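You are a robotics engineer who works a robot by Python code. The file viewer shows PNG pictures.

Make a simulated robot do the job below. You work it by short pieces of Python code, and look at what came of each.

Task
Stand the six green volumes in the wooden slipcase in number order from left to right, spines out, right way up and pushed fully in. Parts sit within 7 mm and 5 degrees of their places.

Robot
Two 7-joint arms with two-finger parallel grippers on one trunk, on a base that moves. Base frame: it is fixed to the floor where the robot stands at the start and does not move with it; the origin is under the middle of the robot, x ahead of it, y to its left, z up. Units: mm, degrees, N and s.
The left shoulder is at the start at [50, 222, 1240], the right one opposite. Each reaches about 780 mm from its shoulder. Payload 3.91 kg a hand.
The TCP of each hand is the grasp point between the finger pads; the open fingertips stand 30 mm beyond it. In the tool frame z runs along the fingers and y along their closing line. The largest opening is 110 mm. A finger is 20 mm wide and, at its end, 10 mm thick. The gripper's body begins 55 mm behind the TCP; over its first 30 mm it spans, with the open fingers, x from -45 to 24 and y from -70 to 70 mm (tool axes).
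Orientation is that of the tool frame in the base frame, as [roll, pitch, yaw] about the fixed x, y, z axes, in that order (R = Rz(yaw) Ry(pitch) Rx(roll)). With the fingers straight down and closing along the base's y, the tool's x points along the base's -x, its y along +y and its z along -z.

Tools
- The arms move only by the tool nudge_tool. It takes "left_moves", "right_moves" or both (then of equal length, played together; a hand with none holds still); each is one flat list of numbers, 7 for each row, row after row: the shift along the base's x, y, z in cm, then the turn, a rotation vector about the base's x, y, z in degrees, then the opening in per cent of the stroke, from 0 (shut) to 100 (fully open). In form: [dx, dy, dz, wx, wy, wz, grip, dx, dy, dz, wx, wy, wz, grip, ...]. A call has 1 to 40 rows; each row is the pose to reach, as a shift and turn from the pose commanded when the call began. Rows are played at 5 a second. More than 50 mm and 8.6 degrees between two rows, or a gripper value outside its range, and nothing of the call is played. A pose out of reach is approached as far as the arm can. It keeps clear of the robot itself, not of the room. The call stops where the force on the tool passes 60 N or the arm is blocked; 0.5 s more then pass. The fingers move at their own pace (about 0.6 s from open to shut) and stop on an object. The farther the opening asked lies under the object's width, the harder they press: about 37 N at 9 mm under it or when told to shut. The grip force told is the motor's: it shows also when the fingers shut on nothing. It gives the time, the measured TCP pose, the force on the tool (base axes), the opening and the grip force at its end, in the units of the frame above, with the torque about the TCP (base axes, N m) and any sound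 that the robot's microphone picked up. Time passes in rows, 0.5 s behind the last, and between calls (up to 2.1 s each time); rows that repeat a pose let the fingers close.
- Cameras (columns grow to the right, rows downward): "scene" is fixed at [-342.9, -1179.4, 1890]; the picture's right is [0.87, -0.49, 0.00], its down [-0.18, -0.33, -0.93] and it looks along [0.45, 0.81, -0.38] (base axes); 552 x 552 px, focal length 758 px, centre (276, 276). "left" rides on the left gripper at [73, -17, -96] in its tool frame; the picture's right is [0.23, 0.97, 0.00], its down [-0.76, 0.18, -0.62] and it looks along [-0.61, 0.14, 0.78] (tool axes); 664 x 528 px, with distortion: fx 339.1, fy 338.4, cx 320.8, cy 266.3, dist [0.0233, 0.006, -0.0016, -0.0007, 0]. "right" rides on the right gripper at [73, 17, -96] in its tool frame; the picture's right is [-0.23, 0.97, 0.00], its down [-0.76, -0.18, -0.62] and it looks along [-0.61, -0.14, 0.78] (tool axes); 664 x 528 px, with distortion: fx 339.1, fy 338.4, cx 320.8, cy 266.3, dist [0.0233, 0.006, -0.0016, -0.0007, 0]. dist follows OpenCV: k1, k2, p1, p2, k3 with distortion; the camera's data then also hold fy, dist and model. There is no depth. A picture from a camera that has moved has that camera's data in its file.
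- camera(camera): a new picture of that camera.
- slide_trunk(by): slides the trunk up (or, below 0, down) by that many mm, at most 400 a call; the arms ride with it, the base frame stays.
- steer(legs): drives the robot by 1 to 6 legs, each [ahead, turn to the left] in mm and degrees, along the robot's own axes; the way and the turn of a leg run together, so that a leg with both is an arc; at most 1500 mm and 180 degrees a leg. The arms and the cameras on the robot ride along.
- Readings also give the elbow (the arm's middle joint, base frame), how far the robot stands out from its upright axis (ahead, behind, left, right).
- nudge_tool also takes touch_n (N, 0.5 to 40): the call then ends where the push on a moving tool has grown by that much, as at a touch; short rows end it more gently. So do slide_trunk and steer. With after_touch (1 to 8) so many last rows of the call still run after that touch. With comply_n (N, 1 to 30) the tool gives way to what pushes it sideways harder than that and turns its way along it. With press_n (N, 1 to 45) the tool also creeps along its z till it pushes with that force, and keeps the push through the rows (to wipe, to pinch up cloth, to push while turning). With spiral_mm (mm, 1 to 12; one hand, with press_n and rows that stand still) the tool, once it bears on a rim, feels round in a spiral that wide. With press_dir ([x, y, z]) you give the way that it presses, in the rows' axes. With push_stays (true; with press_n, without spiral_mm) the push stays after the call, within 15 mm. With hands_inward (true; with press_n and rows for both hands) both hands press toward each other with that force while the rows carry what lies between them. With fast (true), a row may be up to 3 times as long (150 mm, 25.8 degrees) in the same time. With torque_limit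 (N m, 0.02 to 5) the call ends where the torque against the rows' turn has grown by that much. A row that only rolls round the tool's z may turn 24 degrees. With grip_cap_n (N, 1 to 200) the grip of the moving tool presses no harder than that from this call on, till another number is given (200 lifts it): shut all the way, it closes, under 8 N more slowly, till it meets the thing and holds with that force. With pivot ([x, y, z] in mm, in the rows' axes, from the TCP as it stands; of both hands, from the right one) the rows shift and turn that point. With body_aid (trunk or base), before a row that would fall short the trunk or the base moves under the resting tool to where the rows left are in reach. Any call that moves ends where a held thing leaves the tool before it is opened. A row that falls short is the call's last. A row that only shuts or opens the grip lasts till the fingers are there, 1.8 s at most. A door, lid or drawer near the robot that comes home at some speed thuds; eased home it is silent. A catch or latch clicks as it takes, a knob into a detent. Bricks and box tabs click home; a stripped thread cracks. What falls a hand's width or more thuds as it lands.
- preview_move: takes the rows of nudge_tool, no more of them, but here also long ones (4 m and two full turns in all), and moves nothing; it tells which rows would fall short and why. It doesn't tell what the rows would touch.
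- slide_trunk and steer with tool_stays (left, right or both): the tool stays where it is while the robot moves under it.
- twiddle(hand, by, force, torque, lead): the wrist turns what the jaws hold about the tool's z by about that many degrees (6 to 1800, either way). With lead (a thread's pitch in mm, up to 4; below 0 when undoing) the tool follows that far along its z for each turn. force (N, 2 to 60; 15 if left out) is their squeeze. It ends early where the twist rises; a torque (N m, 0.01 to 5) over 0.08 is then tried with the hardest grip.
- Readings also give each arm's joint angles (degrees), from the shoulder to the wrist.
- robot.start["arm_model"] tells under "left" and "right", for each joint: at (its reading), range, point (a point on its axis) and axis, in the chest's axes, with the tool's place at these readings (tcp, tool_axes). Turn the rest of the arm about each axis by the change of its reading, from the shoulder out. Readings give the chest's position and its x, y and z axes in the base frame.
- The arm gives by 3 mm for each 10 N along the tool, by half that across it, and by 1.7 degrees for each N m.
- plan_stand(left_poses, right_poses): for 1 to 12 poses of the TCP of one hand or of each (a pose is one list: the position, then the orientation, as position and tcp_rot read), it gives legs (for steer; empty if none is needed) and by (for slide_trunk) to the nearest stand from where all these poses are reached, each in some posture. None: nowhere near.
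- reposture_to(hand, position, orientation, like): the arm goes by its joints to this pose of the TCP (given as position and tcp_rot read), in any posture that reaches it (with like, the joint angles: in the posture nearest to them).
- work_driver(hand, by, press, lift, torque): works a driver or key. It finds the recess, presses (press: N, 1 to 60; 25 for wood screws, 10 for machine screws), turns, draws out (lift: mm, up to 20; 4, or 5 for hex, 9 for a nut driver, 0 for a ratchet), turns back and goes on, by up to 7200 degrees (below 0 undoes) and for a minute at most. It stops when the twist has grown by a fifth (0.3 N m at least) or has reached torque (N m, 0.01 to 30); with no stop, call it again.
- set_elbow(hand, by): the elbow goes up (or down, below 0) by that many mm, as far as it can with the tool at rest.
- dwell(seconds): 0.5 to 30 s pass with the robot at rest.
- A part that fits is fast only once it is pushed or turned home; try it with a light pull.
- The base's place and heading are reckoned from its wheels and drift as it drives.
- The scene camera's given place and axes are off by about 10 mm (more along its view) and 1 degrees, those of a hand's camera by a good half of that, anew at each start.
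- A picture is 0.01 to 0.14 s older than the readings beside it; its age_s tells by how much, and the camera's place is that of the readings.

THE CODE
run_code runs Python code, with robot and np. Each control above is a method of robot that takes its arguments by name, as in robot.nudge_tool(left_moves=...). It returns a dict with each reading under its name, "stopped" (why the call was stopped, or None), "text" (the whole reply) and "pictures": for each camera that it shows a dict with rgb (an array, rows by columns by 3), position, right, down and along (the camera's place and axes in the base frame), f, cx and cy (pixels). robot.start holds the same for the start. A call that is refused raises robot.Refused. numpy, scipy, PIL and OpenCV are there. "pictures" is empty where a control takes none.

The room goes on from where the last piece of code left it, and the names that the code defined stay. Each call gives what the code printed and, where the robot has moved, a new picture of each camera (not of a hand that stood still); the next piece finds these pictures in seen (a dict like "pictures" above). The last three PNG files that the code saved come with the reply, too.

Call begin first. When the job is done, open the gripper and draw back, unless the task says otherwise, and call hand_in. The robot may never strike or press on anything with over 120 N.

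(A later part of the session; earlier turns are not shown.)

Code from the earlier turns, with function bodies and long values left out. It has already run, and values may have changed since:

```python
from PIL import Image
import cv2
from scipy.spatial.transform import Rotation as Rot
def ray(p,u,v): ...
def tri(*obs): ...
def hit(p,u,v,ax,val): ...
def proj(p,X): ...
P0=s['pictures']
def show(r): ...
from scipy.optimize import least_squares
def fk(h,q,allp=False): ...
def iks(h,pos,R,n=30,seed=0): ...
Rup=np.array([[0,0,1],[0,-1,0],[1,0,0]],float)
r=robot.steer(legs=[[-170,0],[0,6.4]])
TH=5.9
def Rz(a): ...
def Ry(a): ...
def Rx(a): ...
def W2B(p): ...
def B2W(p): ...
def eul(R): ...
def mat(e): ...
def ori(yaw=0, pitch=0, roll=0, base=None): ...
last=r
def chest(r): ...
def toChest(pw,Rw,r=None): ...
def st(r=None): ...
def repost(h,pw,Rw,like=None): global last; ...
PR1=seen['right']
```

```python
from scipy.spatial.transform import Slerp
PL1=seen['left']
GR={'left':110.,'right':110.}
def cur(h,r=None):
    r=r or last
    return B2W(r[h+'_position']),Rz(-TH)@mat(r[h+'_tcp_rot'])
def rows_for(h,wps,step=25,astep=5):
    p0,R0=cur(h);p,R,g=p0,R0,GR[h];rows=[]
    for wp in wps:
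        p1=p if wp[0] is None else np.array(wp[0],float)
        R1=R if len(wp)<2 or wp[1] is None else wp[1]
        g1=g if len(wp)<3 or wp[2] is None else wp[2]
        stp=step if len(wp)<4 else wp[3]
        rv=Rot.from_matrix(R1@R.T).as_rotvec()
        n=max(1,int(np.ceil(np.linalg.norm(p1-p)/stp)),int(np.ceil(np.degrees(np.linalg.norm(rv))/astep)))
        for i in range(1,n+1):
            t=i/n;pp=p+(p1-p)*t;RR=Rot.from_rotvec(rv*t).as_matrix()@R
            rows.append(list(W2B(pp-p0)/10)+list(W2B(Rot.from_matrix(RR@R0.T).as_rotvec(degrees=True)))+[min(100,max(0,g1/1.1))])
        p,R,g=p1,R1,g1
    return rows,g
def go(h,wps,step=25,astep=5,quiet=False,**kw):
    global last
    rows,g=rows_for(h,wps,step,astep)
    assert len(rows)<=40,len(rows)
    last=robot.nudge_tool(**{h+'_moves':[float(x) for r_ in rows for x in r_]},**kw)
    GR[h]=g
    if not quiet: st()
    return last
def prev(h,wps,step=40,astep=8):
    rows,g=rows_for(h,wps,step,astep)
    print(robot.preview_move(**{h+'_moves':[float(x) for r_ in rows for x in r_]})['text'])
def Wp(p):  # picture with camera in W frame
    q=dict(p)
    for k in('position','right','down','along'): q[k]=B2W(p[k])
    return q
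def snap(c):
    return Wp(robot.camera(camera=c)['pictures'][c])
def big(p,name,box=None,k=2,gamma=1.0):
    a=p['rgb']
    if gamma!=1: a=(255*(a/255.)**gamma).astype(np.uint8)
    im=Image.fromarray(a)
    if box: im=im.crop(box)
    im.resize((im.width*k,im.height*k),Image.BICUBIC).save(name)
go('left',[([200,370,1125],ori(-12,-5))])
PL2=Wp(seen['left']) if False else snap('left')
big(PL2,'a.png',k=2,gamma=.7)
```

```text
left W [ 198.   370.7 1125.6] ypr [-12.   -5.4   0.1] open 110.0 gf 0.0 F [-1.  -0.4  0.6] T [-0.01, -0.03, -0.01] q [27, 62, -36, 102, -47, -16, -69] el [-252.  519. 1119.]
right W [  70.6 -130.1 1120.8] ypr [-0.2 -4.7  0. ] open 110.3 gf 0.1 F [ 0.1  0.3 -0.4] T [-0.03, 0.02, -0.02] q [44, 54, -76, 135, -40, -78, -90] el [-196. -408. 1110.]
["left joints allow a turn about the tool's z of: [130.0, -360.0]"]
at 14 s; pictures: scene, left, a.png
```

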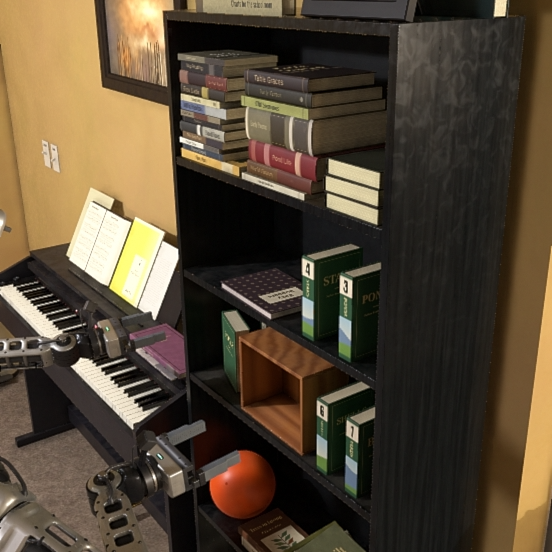

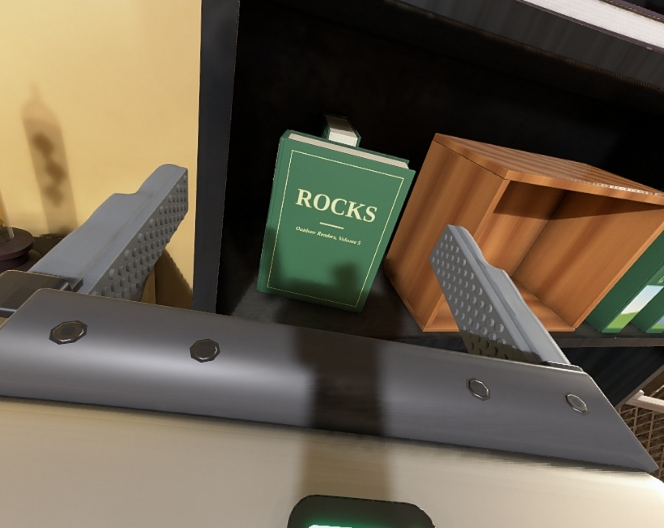

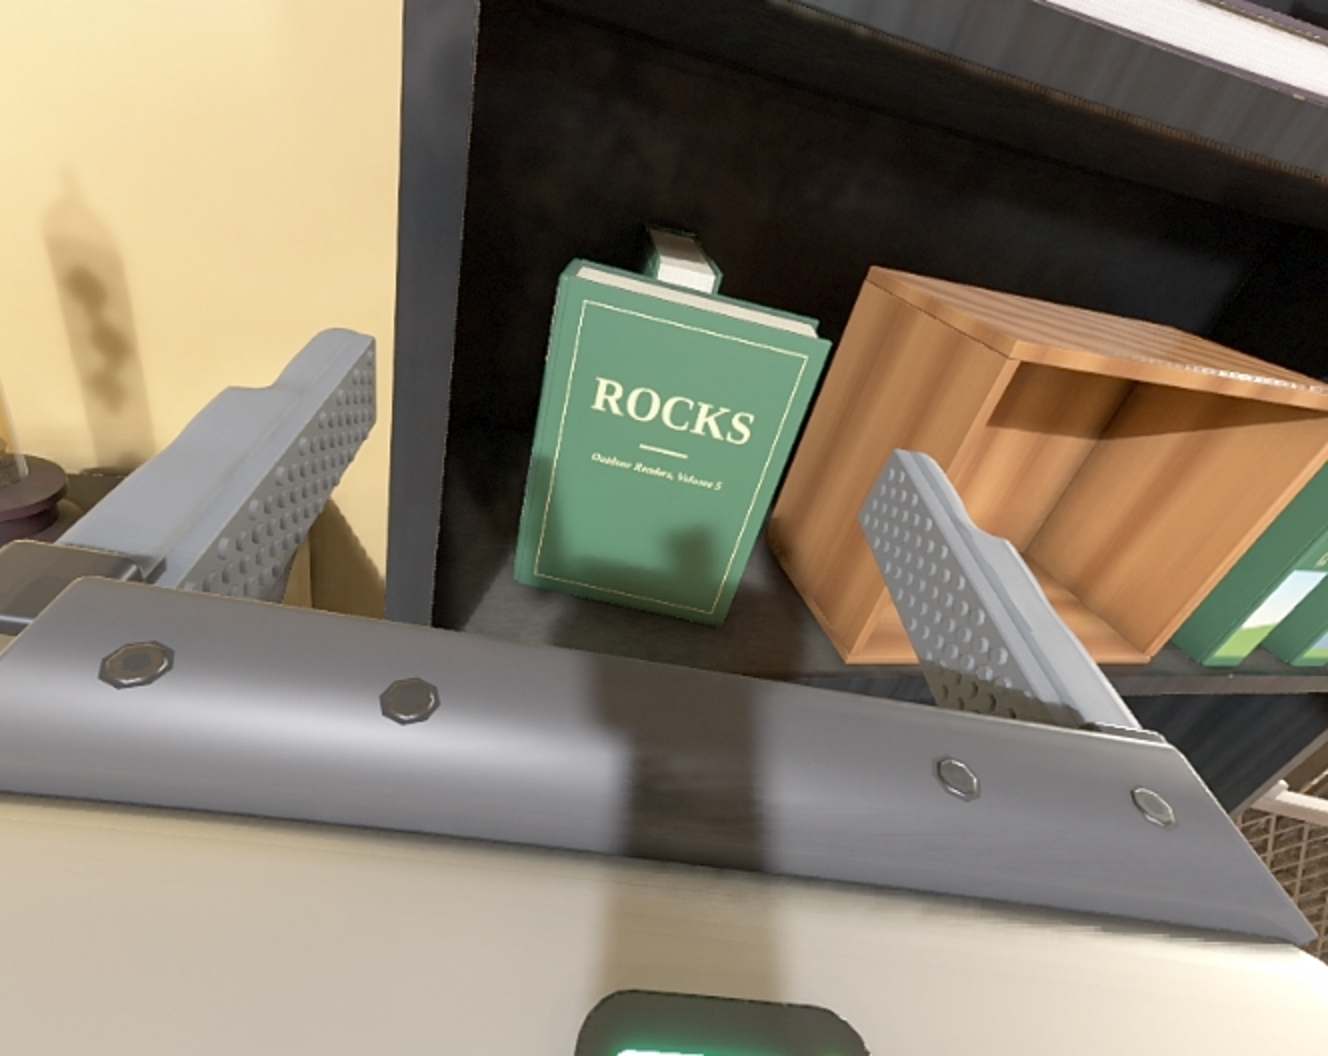

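```python
PL1=Wp(PL1);PR1=Wp(PR1);PS=Wp(seen['scene'])
go('left',[([220,230,1125],ori(10,-8))])
PL3=snap('left');big(PL3,'a.png',k=2,gamma=.7)
go('left',[([215,190,1050],ori(15,-20))])
PL4=snap('left');big(PL4,'b.png',k=2,gamma=.7)
big(PL1,'c.png',box=(180,40,664,360),k=3,gamma=.7)
```

```text
left W [ 221.7  231.  1124.7] ypr [ 9.8 -7.8  0.1] open 110.0 gf 0.1 F [ 0.6 -0.3  0.6] T [-0.01, 0.01, -0.01] q [42, 33, -54, 101, -41, -61, -98] el [-153.  411. 1055.]
right W [  70.5 -129.9 1120.9] ypr [-0.1 -4.7  0. ] open 110.3 gf 0.0 F [-0.3  0.2  0. ] T [0.03, -0.03, -0.02] q [44, 54, -76, 135, -40, -78, -90] el [-196. -408. 1110.]
["left joints allow a turn about the tool's z of: [130.0, -180.0]"]
left W [ 216.5  189.6 1051.3] ypr [ 15.5 -20.2  -0.3] open 110.0 gf 0.1 F [0.1 0.2 0.2] T [0.01, -0.0, 0.02] q [37, 20, -61, 80, -73, -67, -76] el [-153.  349. 1019.]
right W [  70.7 -130.3 1120.8] ypr [-0.  -4.7  0. ] open 110.3 gf 0.1 F [-0.2  0.   0.1] T [0.03, -0.04, 0.01] q [44, 54, -76, 135, -40, -78, -90] el [-196. -408. 1110.]
["left joints allow a turn about the tool's z of: [100.0, -250.0]"]
at 17 s; pictures: scene, left, a.png, b.png, c.png
```

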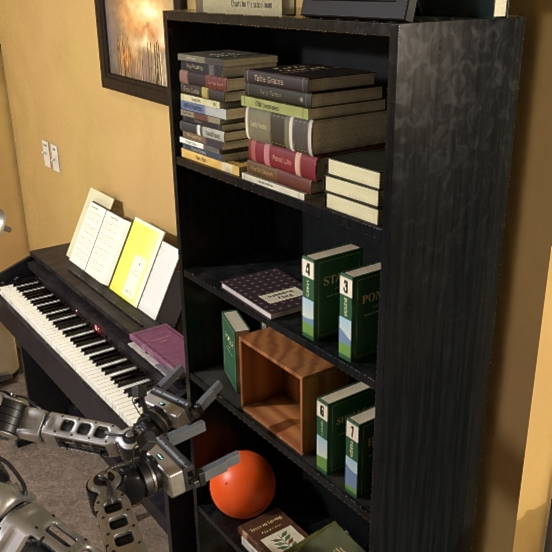

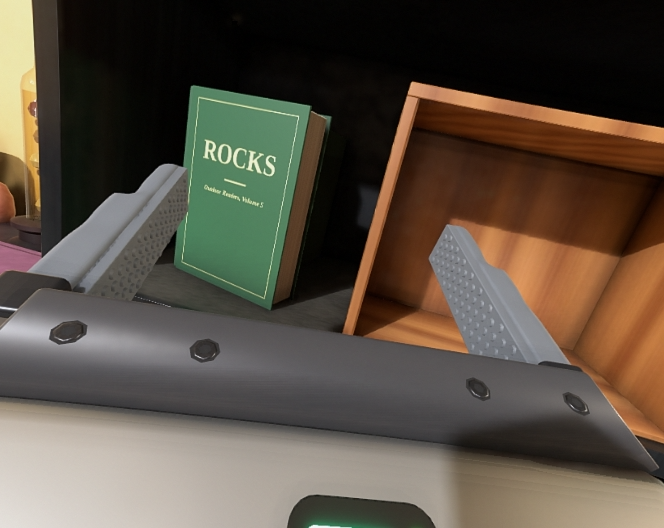

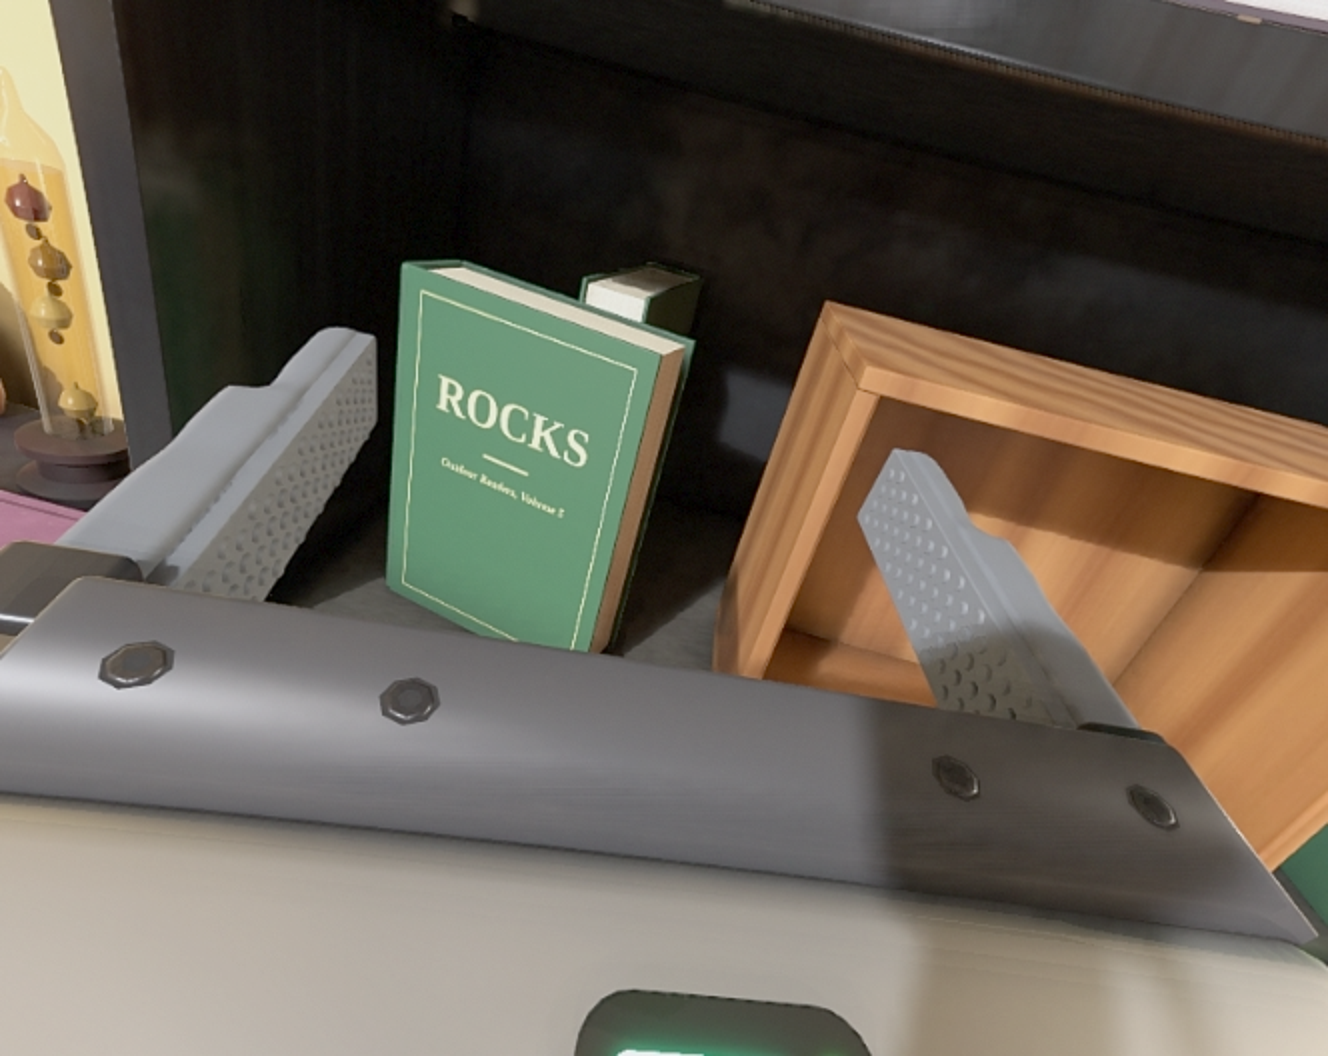

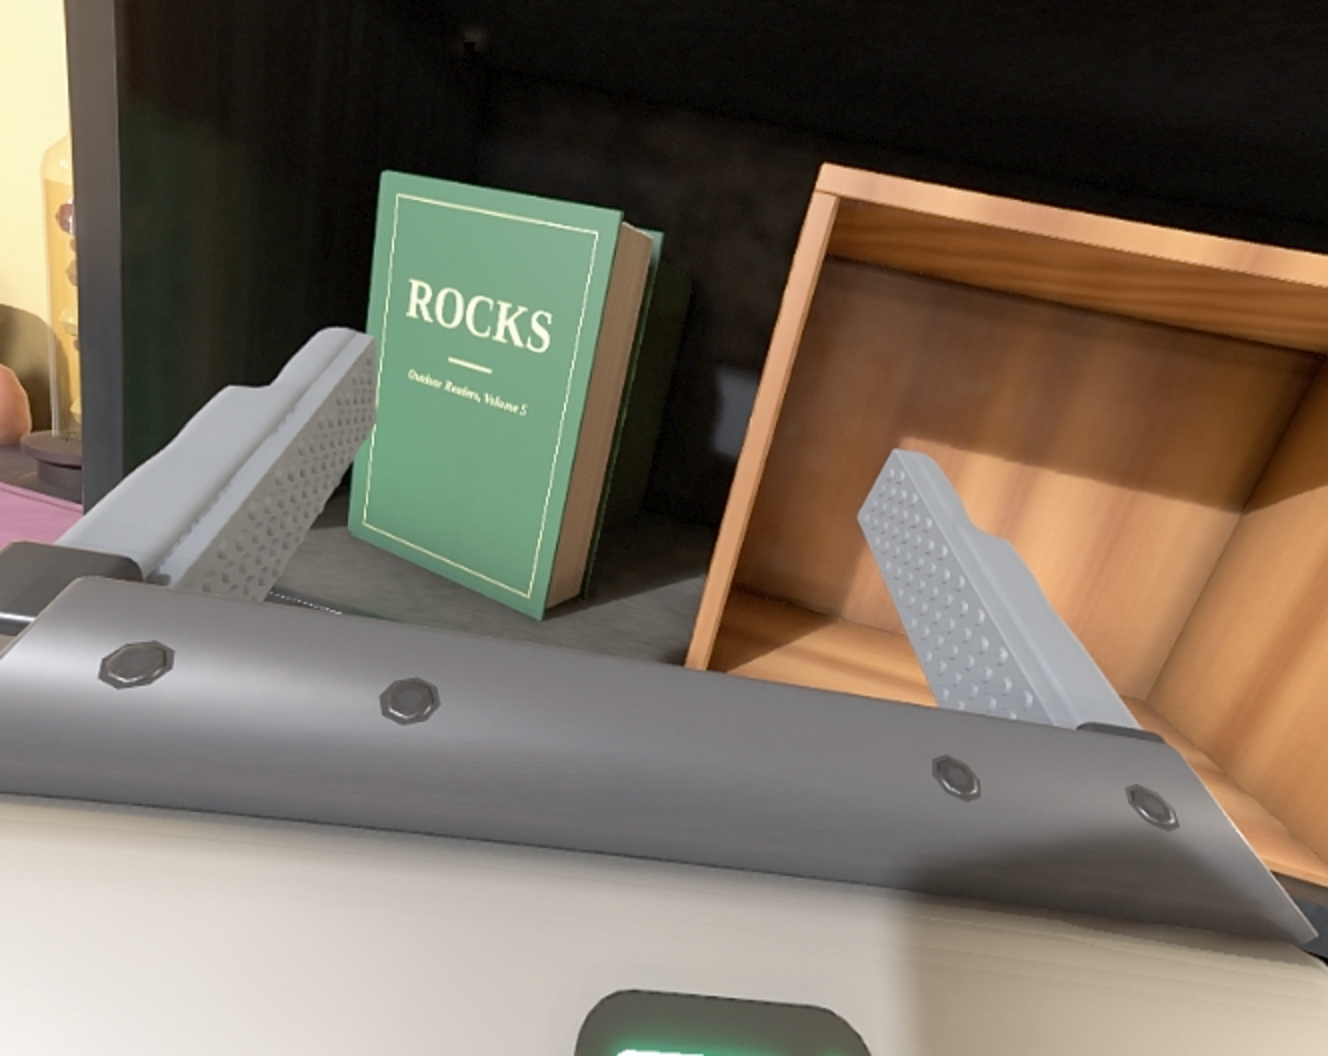

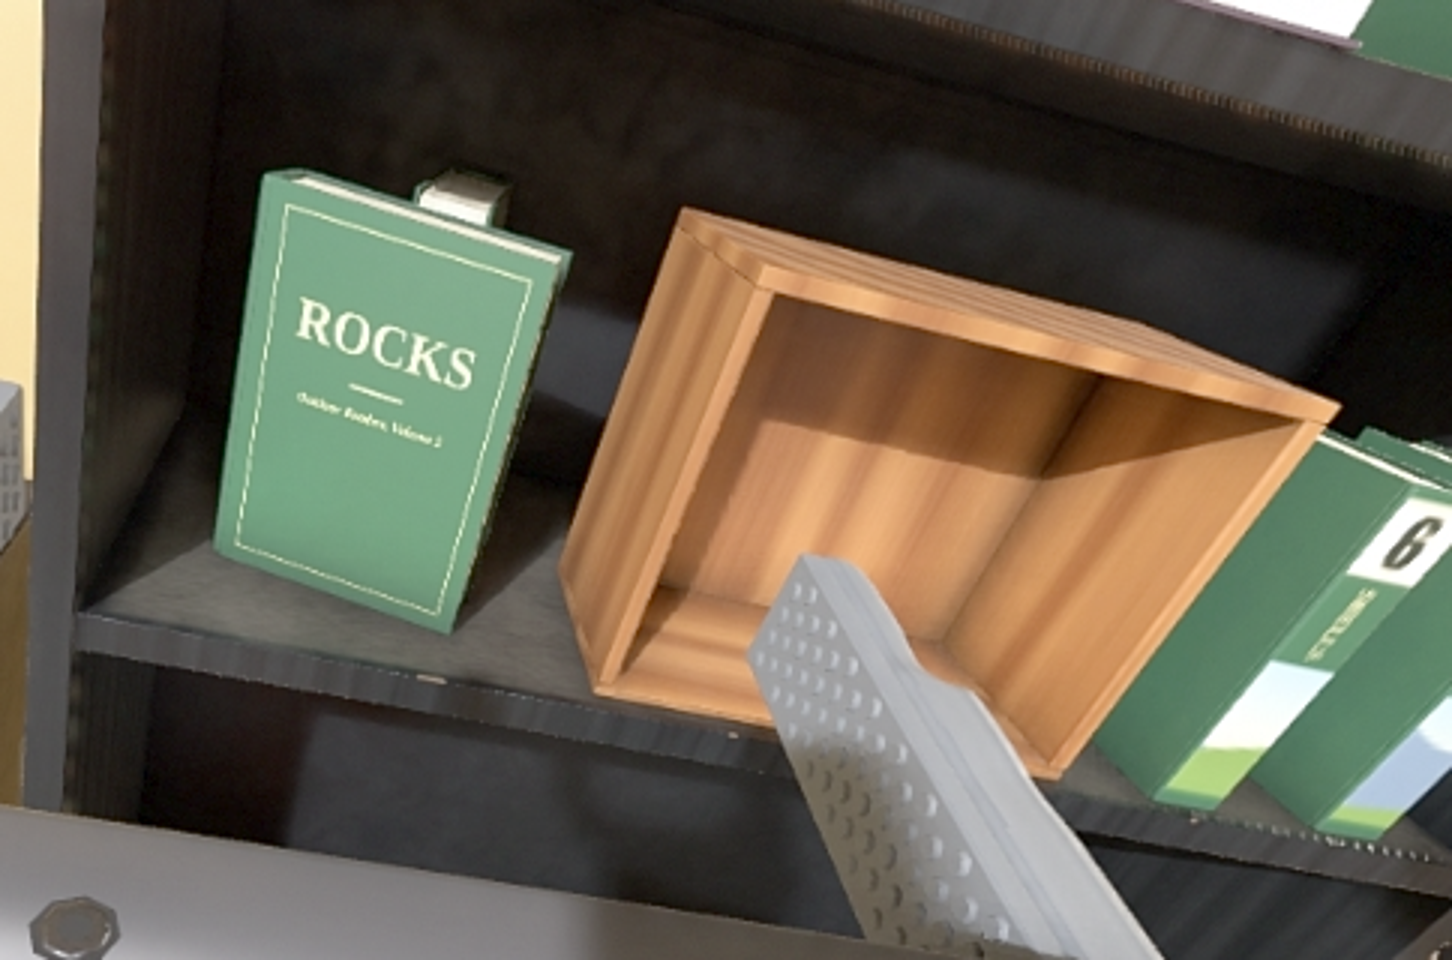

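```python
def c1(x,y): return (PL1,180+x/3-.5,40+y/3-.5)
def h2(p): return lambda x,y:(p,x/2-.5,y/2-.5)
c2,c3,c4=h2(PL2),h2(PL3),h2(PL4)
OBS={
'5 top spine front':[c1(263,175),c2(562,273),c3(402,264),c4(382,171)],
'5 top fore front':[c1(565,265),c2(830,343),c3(662,354),c4(622,211)],
'5 top fore back':[c1(573,252),c2(818,319),c3(694,341),c4(663,233)],
'5 top spine back':[c1(300,169),c2(577,259),c3(460,260)],
'5 bot spine front':[c1(214,551),c2(514,579),c3(387,587),c4(348,531)],
'5 bot fore front':[c1(451,633),c2(722,625),c4(541,620)],
'2 top spine R':[c1(500,200),c2(722,275),c3(652,296)],
'2 top spine L':[c1(417,186),c3(583,277)],
'2 top back R':[c1(512,183),c2(695,234),c3(702,276)],
'case TL front':[c1(762,268),c2(1017,342),c3(866,367),c4(822,164)],
'case TL back':[c1(684,208),c2(872,266),c3(829,301)],
'case TL inner':[c1(775,292),c2(1020,361),c3(879,394),c4(839,195)],
'case BL front':[c1(594,692),c2(846,662)],
'case BR front':[c1(1059,779),c2(1147,662),(PR1,303,266)],
'case TR front':[c1(1341,405),(PR1,271,94)],
'case in back BR':[c1(944,640),c4(1146,698)],
'shelf L corner':[c1(78,612),(Wp(P0['left']),579,219)],
'shelf mark':[c1(431,680),(PR1,82,311)],
}
for k,o in OBS.items(): print(k,tri(*o))
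big(PR1,'a.png',box=(0,40,540,360),k=3,gamma=.7)
```

```text
5 top spine front (array([ 399.6,  356.5, 1116.2]), [2.1, 1.9, 0.8, 1.1])
5 top fore front (array([ 364.4,  241. , 1117. ]), [3.0, 1.8, 0.7, 1.2])
5 top fore back (array([ 398.9,  231.4, 1116.9]), [2.3, 1.5, 0.5, 0.8])
5 top spine back (array([ 434.9,  345. , 1115.7]), [1.4, 1.5, 0.2])
5 bot spine front (array([398.8, 356.6, 950.3]), [2.1, 1.7, 0.9, 1.4])
5 bot fore front (array([364.3, 241.9, 950.5]), [2.0, 1.2, 1.0])
2 top spine R (array([ 467. ,  257.8, 1116.8]), [2.0, 1.2, 0.9])
2 top spine L (array([ 468.8,  294.5, 1115.5]), [0.8, 0.8])
2 top back R (array([ 581.9,  239.2, 1114.3]), [1.8, 1.3, 0.7])
case TL front (array([ 335. ,  176.8, 1137.1]), [2.4, 1.0, 0.6, 1.2])
case TL back (array([ 460.8,  175.2, 1135.7]), [1.5, 0.8, 0.8])
case TL inner (array([ 335.7,  169.3, 1130.1]), [2.1, 1.0, 0.7, 1.3])
case BL front (array([337.9, 173.9, 948.5]), [0.8, 0.8])
case BR front (array([338.4, -61.8, 948.3]), [0.9, 0.7, 0.3])
case TR front (array([ 357.4,  -78.7, 1141.7]), [8.6, 8.6])
case in back BR (array([412.3, -23.3, 973.4]), [0.0, 0.0])
shelf L corner (array([317.9, 397.8, 949.5]), [2.3, 2.3])
shelf mark (array([320.1, 251.6, 950.8]), [1.2, 1.2])
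at 17 s; pictures: a.png
```

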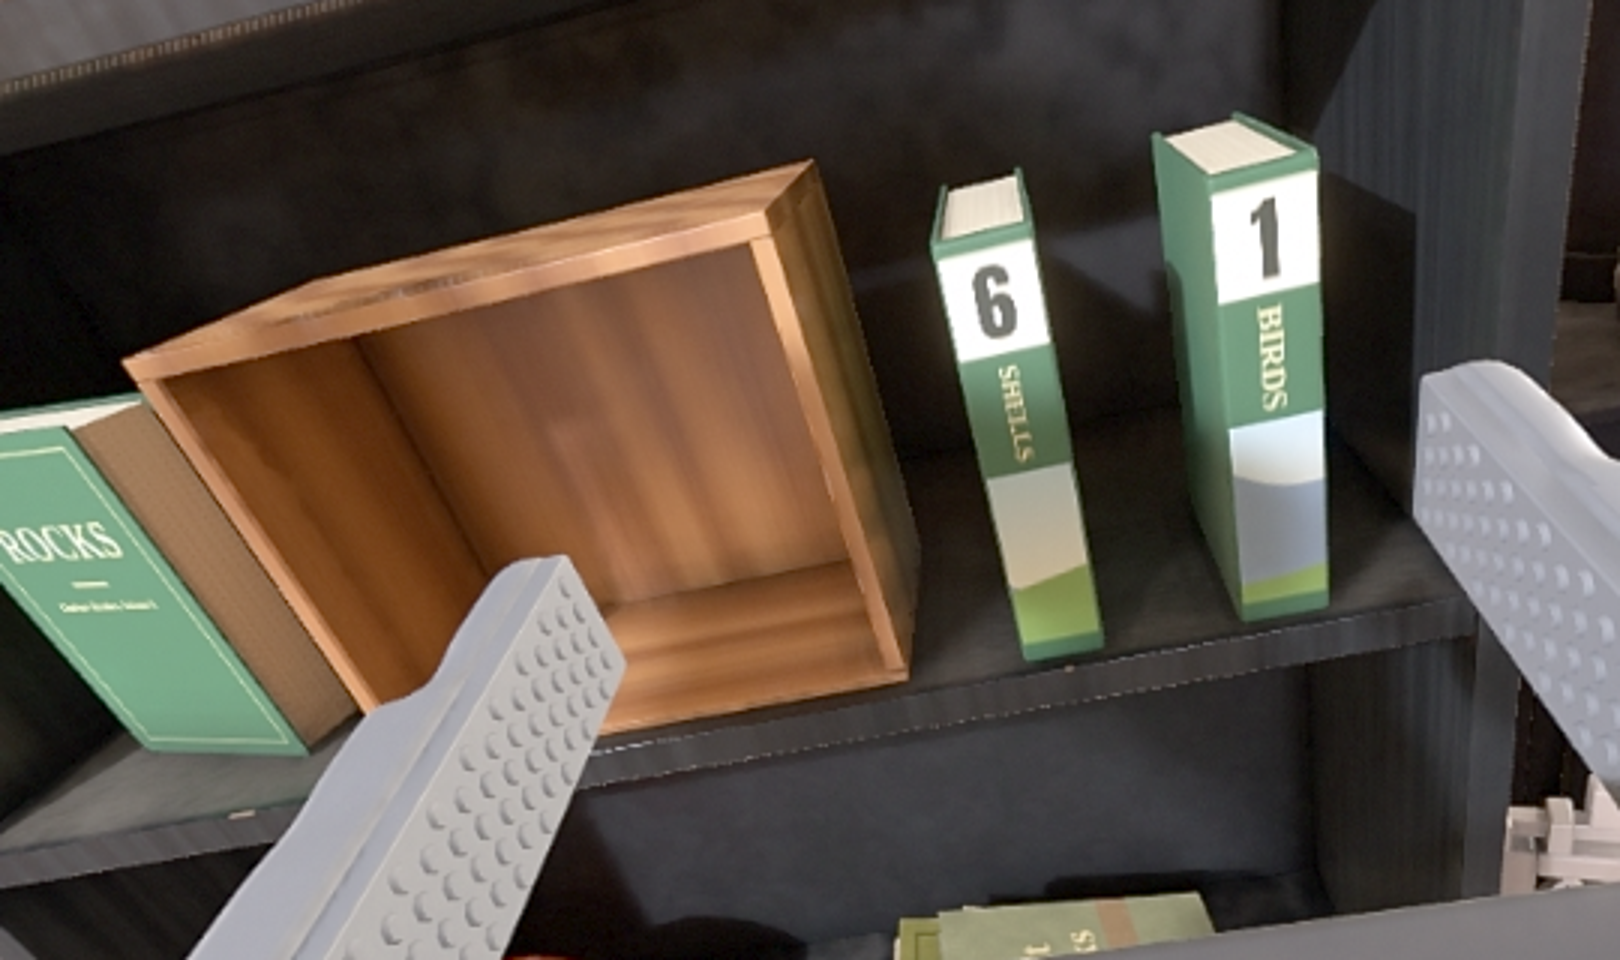

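```python
VL=[];VR=[]
def view(h,L):
    r=robot.camera(camera=h);p=Wp(r['pictures'][h])
    L.append(p);return p
print(robot.camera(camera='left').keys())
for pw,o in [([200,250,1080],ori(0,-15,30)),([190,260,1100],ori(-10,-10,-30)),([200,170,1100],ori(-5,0,0)),([150,280,1030],ori(0,-30,0)),([130,330,1150],ori(0,5,15))]:
    go('left',[(pw,o)],quiet=True);view('left',VL)
go('left',[([80,330,1100],ori(0,0,0))])
VL+= [PL1,PL2,PL3,PL4]
for pw,o in [([190,-120,1100],ori(0,-10,0)),([180,-60,1080],ori(0,-15,30)),([190,-50,1100],ori(10,-10,-30)),([200,40,1100],ori(5,-5,0)),([160,-30,1030],ori(-10,-30,0)),([200,-200,1120],ori(15,0,10)),([190,-170,1250],ori(10,-15,0)),([170,-100,1370],ori(0,-10,0)),([170,-170,1400],ori(5,-5,0))]:
    go('right',[(pw,o)],quiet=True);view('right',VR)
    if last['stopped']: break
st()
VR.append(PR1)
def sheet(L,name,nc=3):
    ims=[p['rgb'][:400] for p in L]
    while len(ims)%nc: ims.append(np.zeros_like(ims[0]))
    Image.fromarray(np.vstack([np.hstack(ims[i:i+nc]) for i in range(0,len(ims),nc)])).save(name)
sheet(VR[:9],'a.png');sheet(VL[:6],'b.png')
```

```text
dict_keys(['stopped', 'text', 'taken', 'pictures'])
left W [  79.2  328.8 1100.7] ypr [-0.5  0.1 -0.2] open 110.0 gf 0.0 F [ 0.2 -0.3 -0.1] T [0.0, 0.0, 0.01] q [31, 77, -61, 132, -37, -56, -75] el [-283.  550. 1170.]
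right W [  70.7 -130.3 1120.8] ypr [-0.2 -4.7  0. ] open 110.3 gf 0.1 F [-0.5  0.1  0.3] T [0.0, 0.03, 0.04] q [44, 54, -76, 136, -39, -78, -91] el [-198. -410. 1108.]
["left joints allow a turn about the tool's z of: [100.0, -360.0]"]
left W [  79.6  330.9 1100.1] ypr [-0.5  0.3 -0.2] open 110.0 gf 0.1 F [0.6 0.1 1. ] T [0.0, 0.01, 0.03] q [31, 77, -61, 132, -37, -56, -74] el [-284.  550. 1176.]
right W [ 172.2 -172.2 1403.4] ypr [ 5.1 -5.2  0.1] open 110.3 gf 0.0 F [0.  0.  0.5] T [-0.06, 0.02, -0.01] q [95, 56, -67, 115, 24, -59, -114] el [-149. -418. 1268.]
["right joints allow a turn about the tool's z of: [300.0, -110.0]"]
at 45 s; pictures: scene, right, left, a.png, b.png
```

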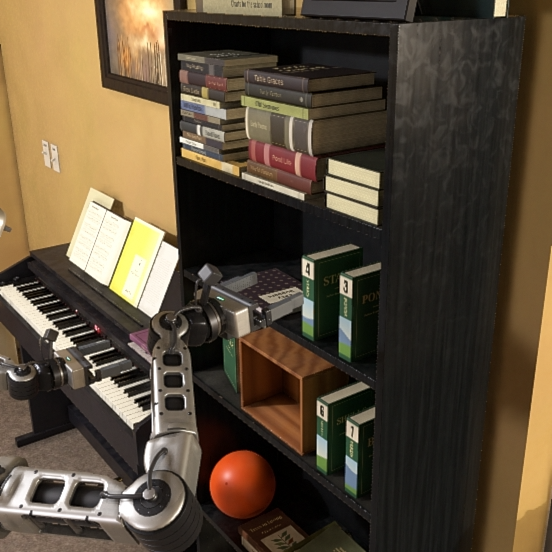

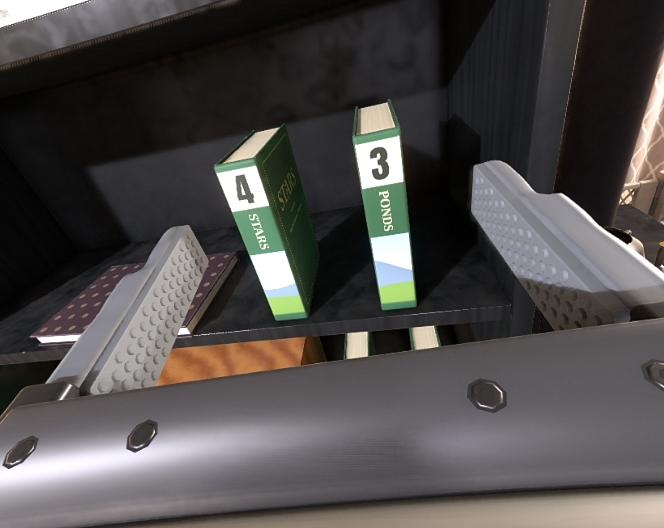

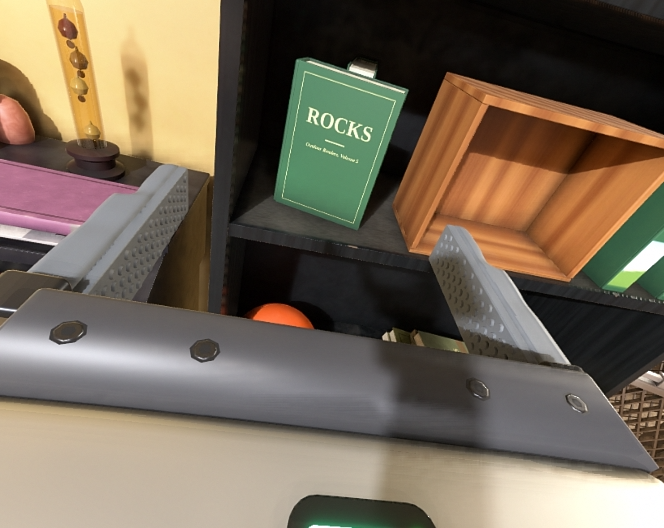

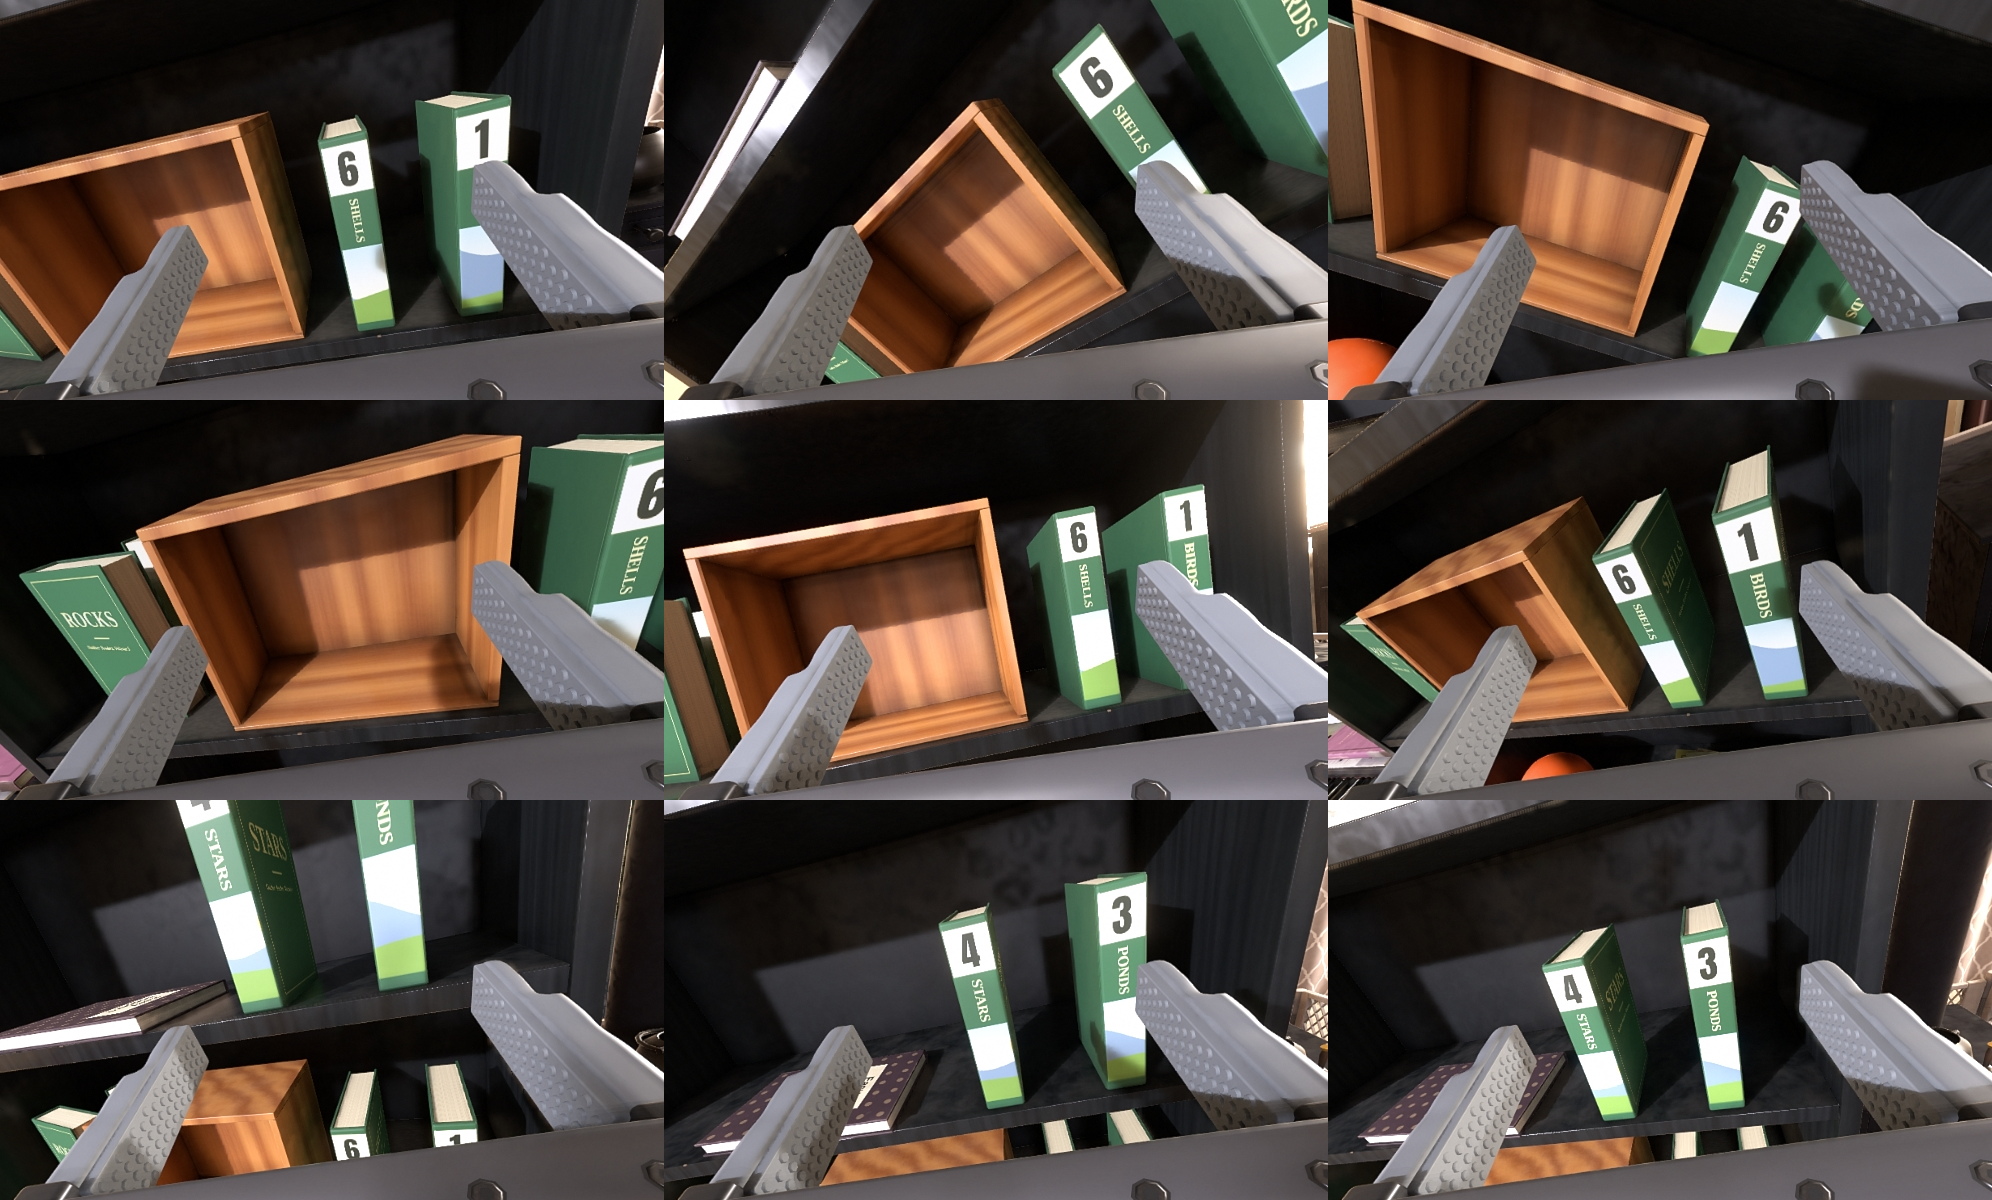

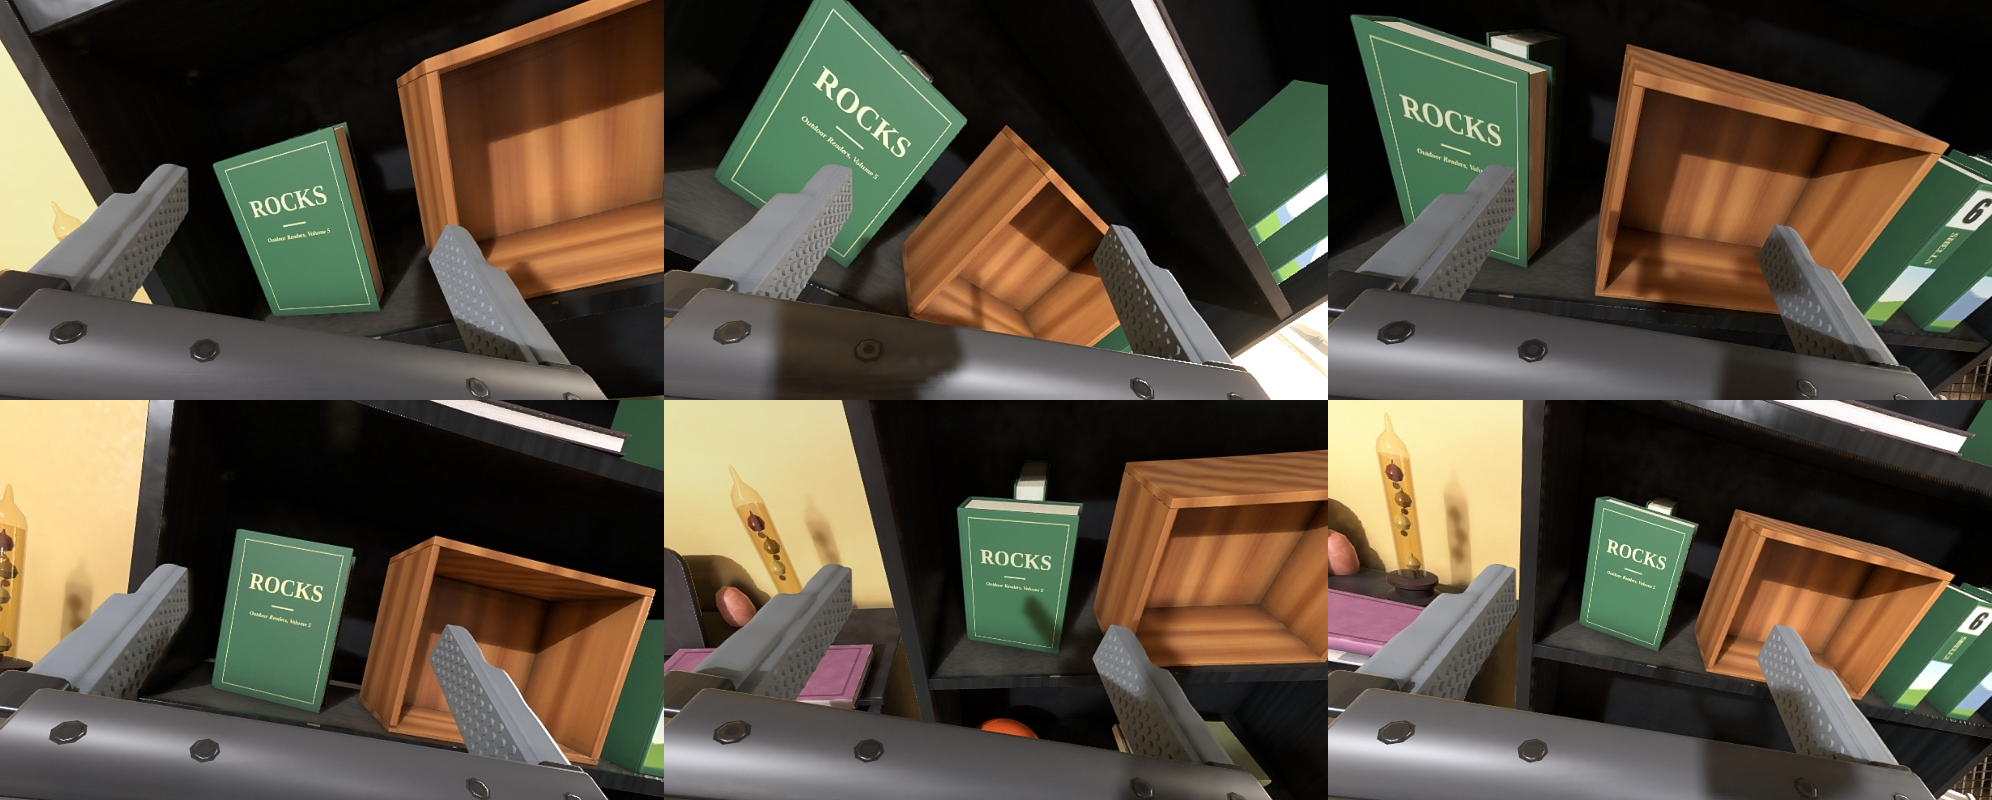

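```python
def gmask(h):
    m=np.full((528,664),255,np.uint8)
    if h=='left':
        polys=[[(0,265),(25,265),(105,188),(135,186),(160,158),(193,162),(193,220),(145,298),(430,335),(440,325),(424,260),(445,219),(470,222),(515,268),(560,335),(600,365),(664,450),(664,528),(0,528)]]
    else:
        polys=[[(0,405),(15,380),(42,376),(112,275),(145,255),(165,222),(194,220),(213,260),(165,380),(545,328),(466,215),(467,160),(505,153),(535,186),(570,188),(664,255),(664,528),(0,528)]]
    cv2.fillPoly(m,[np.array(q,np.int32) for q in polys],0)
    return cv2.erode(m,np.ones((7,7),np.uint8))
GM={h:gmask(h) for h in('left','right')}
def ortho(p,ax,val,r1,r2,k=3,img=None):
    # ax=0: plane u=val, cols v from r1[0] to r1[1] (descending), rows z descending. ax=2: plane z=val, cols v, rows u descending
    a=np.arange(r1[0],r1[1],-1/k);b=np.arange(r2[0],r2[1],-1/k)
    A,B=np.meshgrid(a,b)
    X=np.stack([np.full_like(A,val),A,B],-1) if ax==0 else np.stack([B,A,np.full_like(A,val)],-1)
    uv=fproj(p,X.reshape(-1,3)).reshape(A.shape+(2,)).astype(np.float32)
    return cv2.remap(p['rgb'] if img is None else img,uv[...,0],uv[...,1],cv2.INTER_CUBIC),uv
def fproj(p,X):
    X=np.atleast_2d(np.array(X,float))-p['position']
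    z=np.maximum(X@p['along'],1e-3);x=X@p['right']/z;y=X@p['down']/z
    if 'dist' in p:
        k1,k2,p1,p2,_=p['dist'];r2=np.minimum(x*x+y*y,25);d=1+k1*r2+k2*r2*r2
        x,y=x*d+2*p1*x*y+p2*(r2+2*x*x),y*d+p1*(r2+2*y*y)+2*p2*x*y
    return np.stack([x*p['f']+p['cx'],y*p.get('fy',p['f'])+p['cy']],1)
sift=cv2.SIFT_create(contrastThreshold=0.015)
def feats(p,h):
    im,uv=ortho(p,0,345,(480,-330),(1450,880),k=1.5)
    m=cv2.remap(GM[h],uv[...,0],uv[...,1],cv2.INTER_NEAREST)
    m=cv2.erode(m,np.ones((15,15),np.uint8))
    kp,de=sift.detectAndCompute(cv2.cvtColor(im,cv2.COLOR_RGB2GRAY),m)
    xy=np.array([k.pt for k in kp],np.float32)-0.25
    px=np.stack([cv2.remap(uv[...,i],xy[None,:,0],xy[None,:,1],cv2.INTER_LINEAR)[0] for i in(0,1)],1)
    return px,de
ALL=[('left',p) for p in VL]+[('right',p) for p in VR]
FE=[feats(p,h) for h,p in ALL]
bf=cv2.BFMatcher();MT=[]
def camdir(p,px):
    K=np.array([[p['f'],0,p['cx']],[0,p['fy'],p['cy']],[0,0,1.]])
    n=cv2.undistortPoints(px.reshape(-1,1,2).astype(float),K,np.array(p['dist'],float))[:,0]
    d=np.c_[n,np.ones(len(n))];return d/np.linalg.norm(d,axis=1)[:,None]
def camR(p):
    U,S_,Vt=np.linalg.svd(np.stack([p['right'],p['down'],p['along']],1));return U@Vt
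def gap(o1,d1,o2,d2):
    n=np.cross(d1,d2);nn=np.linalg.norm(n,axis=1);b=o2-o1
    e=(n*b).sum(1)/nn
    t1=(np.cross(b,d2)*n).sum(1)/nn**2
    return e,o1+d1*t1[:,None],t1
for i in range(len(ALL)):
    for j in range(i+1,len(ALL)):
        m=[a for a,b in bf.knnMatch(FE[i][1],FE[j][1],k=2) if a.distance<.7*b.distance]
        if len(m)<3: continue
        a=camdir(ALL[i][1],FE[i][0][[x.queryIdx for x in m]]);b=camdir(ALL[j][1],FE[j][0][[x.trainIdx for x in m]])
        e,X,t=gap(ALL[i][1]['position'][None],a@camR(ALL[i][1]).T,ALL[j][1]['position'][None],b@camR(ALL[j][1]).T)
        ok=(abs(e)<8)&(X[:,0]>300)&(X[:,0]<650)
        if ok.sum()>=3: MT.append((i,j,a[ok],b[ok]))
print(len(MT),sum(len(m[2]) for m in MT),[(m[0],m[1],len(m[2])) for m in MT])
def resid(x,per=True):
    cams=[]
    for i,(h,p) in enumerate(ALL):
        c=x[:6] if h=='left' else x[6:12];R=camR(p);d=x[12+6*i:18+6*i]
        cams.append((p['position']+R@c[:3]+d[:3],R@Rot.from_rotvec(np.radians(c[3:]+d[3:])).as_matrix()))
    out=[]
    for i,j,a,b in MT:
        e,X,t=gap(cams[i][0][None],a@cams[i][1].T,cams[j][0][None],b@cams[j][1].T)
        out.append(e/0.4*min(1,np.sqrt(20/len(e))))
    pri=np.r_[x[:12]/np.tile([4,4,4,.5,.5,.5],2),x[12:]/np.tile([.5,.5,.5,.12,.12,.12],len(ALL))]
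    return np.r_[np.concatenate(out),pri]
x0=np.zeros(12+6*len(ALL))
o=least_squares(resid,x0,loss='soft_l1')
print(np.median(abs(resid(x0)[:-len(x0)]))*.4,np.median(abs(o.fun[:-len(x0)]))*.4)
print(np.round(o.x[:12],2).tolist());print(np.round(np.sqrt(np.diag(np.linalg.inv(o.jac.T@o.jac)))[:12],2).tolist())
```

```text
108 3105 [(0, 1, 37), (0, 2, 43), (0, 3, 40), (0, 4, 33), (0, 5, 39), (0, 6, 37), (0, 7, 43), (0, 8, 44), (0, 10, 7), (0, 11, 5), (0, 12, 29), (0, 13, 7), (0, 18, 8), (1, 2, 42), (1, 3, 38), (1, 4, 38), (1, 5, 40), (1, 6, 38), (1, 7, 35), (1, 8, 33), (1, 10, 3), (1, 11, 3), (1, 12, 13), (1, 13, 3), (1, 17, 4), (1, 18, 10), (2, 3, 46), (2, 4, 45), (2, 5, 69), (2, 6, 48), (2, 7, 52), (2, 8, 47), (2, 9, 15), (2, 10, 14), (2, 11, 16), (2, 12, 34), (2, 13, 15), (2, 14, 17), (2, 18, 15), (3, 4, 49), (3, 5, 61), (3, 6, 44), (3, 7, 39), (3, 8, 66), (3, 9, 6), (3, 10, 3), (3, 12, 11), (3, 13, 8), (3, 18, 12), (4, 5, 66), (4, 6, 67), (4, 7, 49), (4, 8, 39), (4, 11, 4), (4, 12, 24), (4, 18, 15), (5, 6, 65), (5, 7, 49), (5, 8, 48), (5, 9, 14), (5, 10, 5), (5, 11, 7), (5, 12, 25), (5, 13, 10), (5, 14, 18), (5, 15, 4), (5, 18, 17), (6, 7, 54), (6, 8, 29), (6, 9, 3), (6, 11, 3), (6, 12, 9), (6, 18, 9), (7, 8, 37), (7, 12, 19), (7, 18, 10), (8, 12, 35), (8, 18, 10), (9, 10, 49), (9, 11, 48), (9, 12, 28), (9, 13, 55), (9, 14, 55), (9, 15, 6), (9, 18, 24), (10, 11, 43), (10, 12, 32), (10, 13, 40), (10, 14, 46), (10, 15, 7), (10, 18, 15), (11, 12, 33), (11, 13, 38), (11, 14, 33), (11, 15, 5), (11, 18, 12), (12, 13, 29), (12, 14, 28), (12, 18, 31), (13, 14, 50), (13, 15, 8), (13, 18, 33), (14, 15, 9), (14, 18, 39), (15, 16, 27), (15, 17, 42), (15, 18, 15), (16, 17, 77)]
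1.1699224828718424 0.13889193359001192
[3.13, -2.92, 6.05, 0.57, 0.34, -0.08, -6.75, -3.36, 16.26, 0.3, 0.08, -0.35]
[0.9, 1.31, 1.37, 0.12, 0.12, 0.11, 1.19, 1.09, 1.58, 0.13, 0.13, 0.11]
at 45 s; pictures: none, as the robot has not moved
```

```python
CAL={'left':o.x[:6].copy(),'right':o.x[6:12].copy()}
def fix(p,h,d=None):
    c=CAL[h];R=camR(p);q=dict(p);d=np.zeros(6) if d is None else d
    q['position']=p['position']+R@c[:3]+d[:3];R2=R@Rot.from_rotvec(np.radians(c[3:]+d[3:])).as_matrix()
    q['right'],q['down'],q['along']=R2.T;return q
def snap(c):
    p=Wp(robot.camera(camera=c)['pictures'][c]);return fix(p,c) if c!='scene' else p
CV=[fix(p,h,o.x[12+6*i:18+6*i]) for i,(h,p) in enumerate(ALL)]
def toolcam(h):
    p=snap(h);t,R=cur(h);q=dict(p)
    q['position']=R.T@(p['position']-t)
    for k in('right','down','along'): q[k]=R.T@p[k]
    return q
ims=[]
for h in('left','right'):
    q=toolcam(h);print(q['position'])
    im=cv2.resize(q['rgb'][140:300,130:550],None,fx=4,fy=4,interpolation=cv2.INTER_CUBIC)
    for sx in(-10,10):
        for sy in(-55,55):
            for z in(30,10,-10):
                u,v=fproj(q,[sx,sy,z])[0];cv2.circle(im,(int((u-130+.5)*4),int((v-140+.5)*4)),3,(255,0,0),-1)
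    ims.append(im)
Image.fromarray(np.vstack(ims)).save('a.png')
def grid(p,ax,val,r1,r2,k=4,gamma=.7,d=20):
    im,_=ortho(p,ax,val,r1,r2,k);im=(255*(im/255.)**gamma).astype(np.uint8);ov=im.copy()
    for a in range(int(np.ceil(r1[1]/d))*d,int(r1[0]),d):
        x=int(round((r1[0]-a)*k));cv2.line(ov,(x,0),(x,im.shape[0]),(0,255,255),1)
    for b in range(int(np.ceil(r2[1]/d))*d,int(r2[0]),d):
        y=int(round((r2[0]-b)*k));cv2.line(ov,(0,y),(im.shape[1],y),(0,255,255),1)
    im=cv2.addWeighted(im,.7,ov,.3,0)
    for a in range(int(np.ceil(r1[1]/d))*d,int(r1[0]),d):
        cv2.putText(im,str(a),(int((r1[0]-a)*k)-14,12),0,.45,(255,255,0),1,cv2.LINE_AA)
    for b in range(int(np.ceil(r2[1]/d))*d,int(r2[0]),d):
        cv2.putText(im,str(b),(0,int((r2[0]-b)*k)+4),0,.45,(255,255,0),1,cv2.LINE_AA)
    return im
def sv(im,n): Image.fromarray(im).save(n)
sv(np.vstack([grid(CV[i],0,340,(200,-90),(1155,935)) for i in(12,13)]),'b.png')
sv(np.vstack([grid(CV[i],0,340,(200,-90),(1155,935)) for i in(2,11)]),'c.png')
```

```text
[ 73.7 -11.9 -90.3]
[ 67.9   8.2 -81.6]
at 45 s; pictures: a.png, b.png, c.png
```

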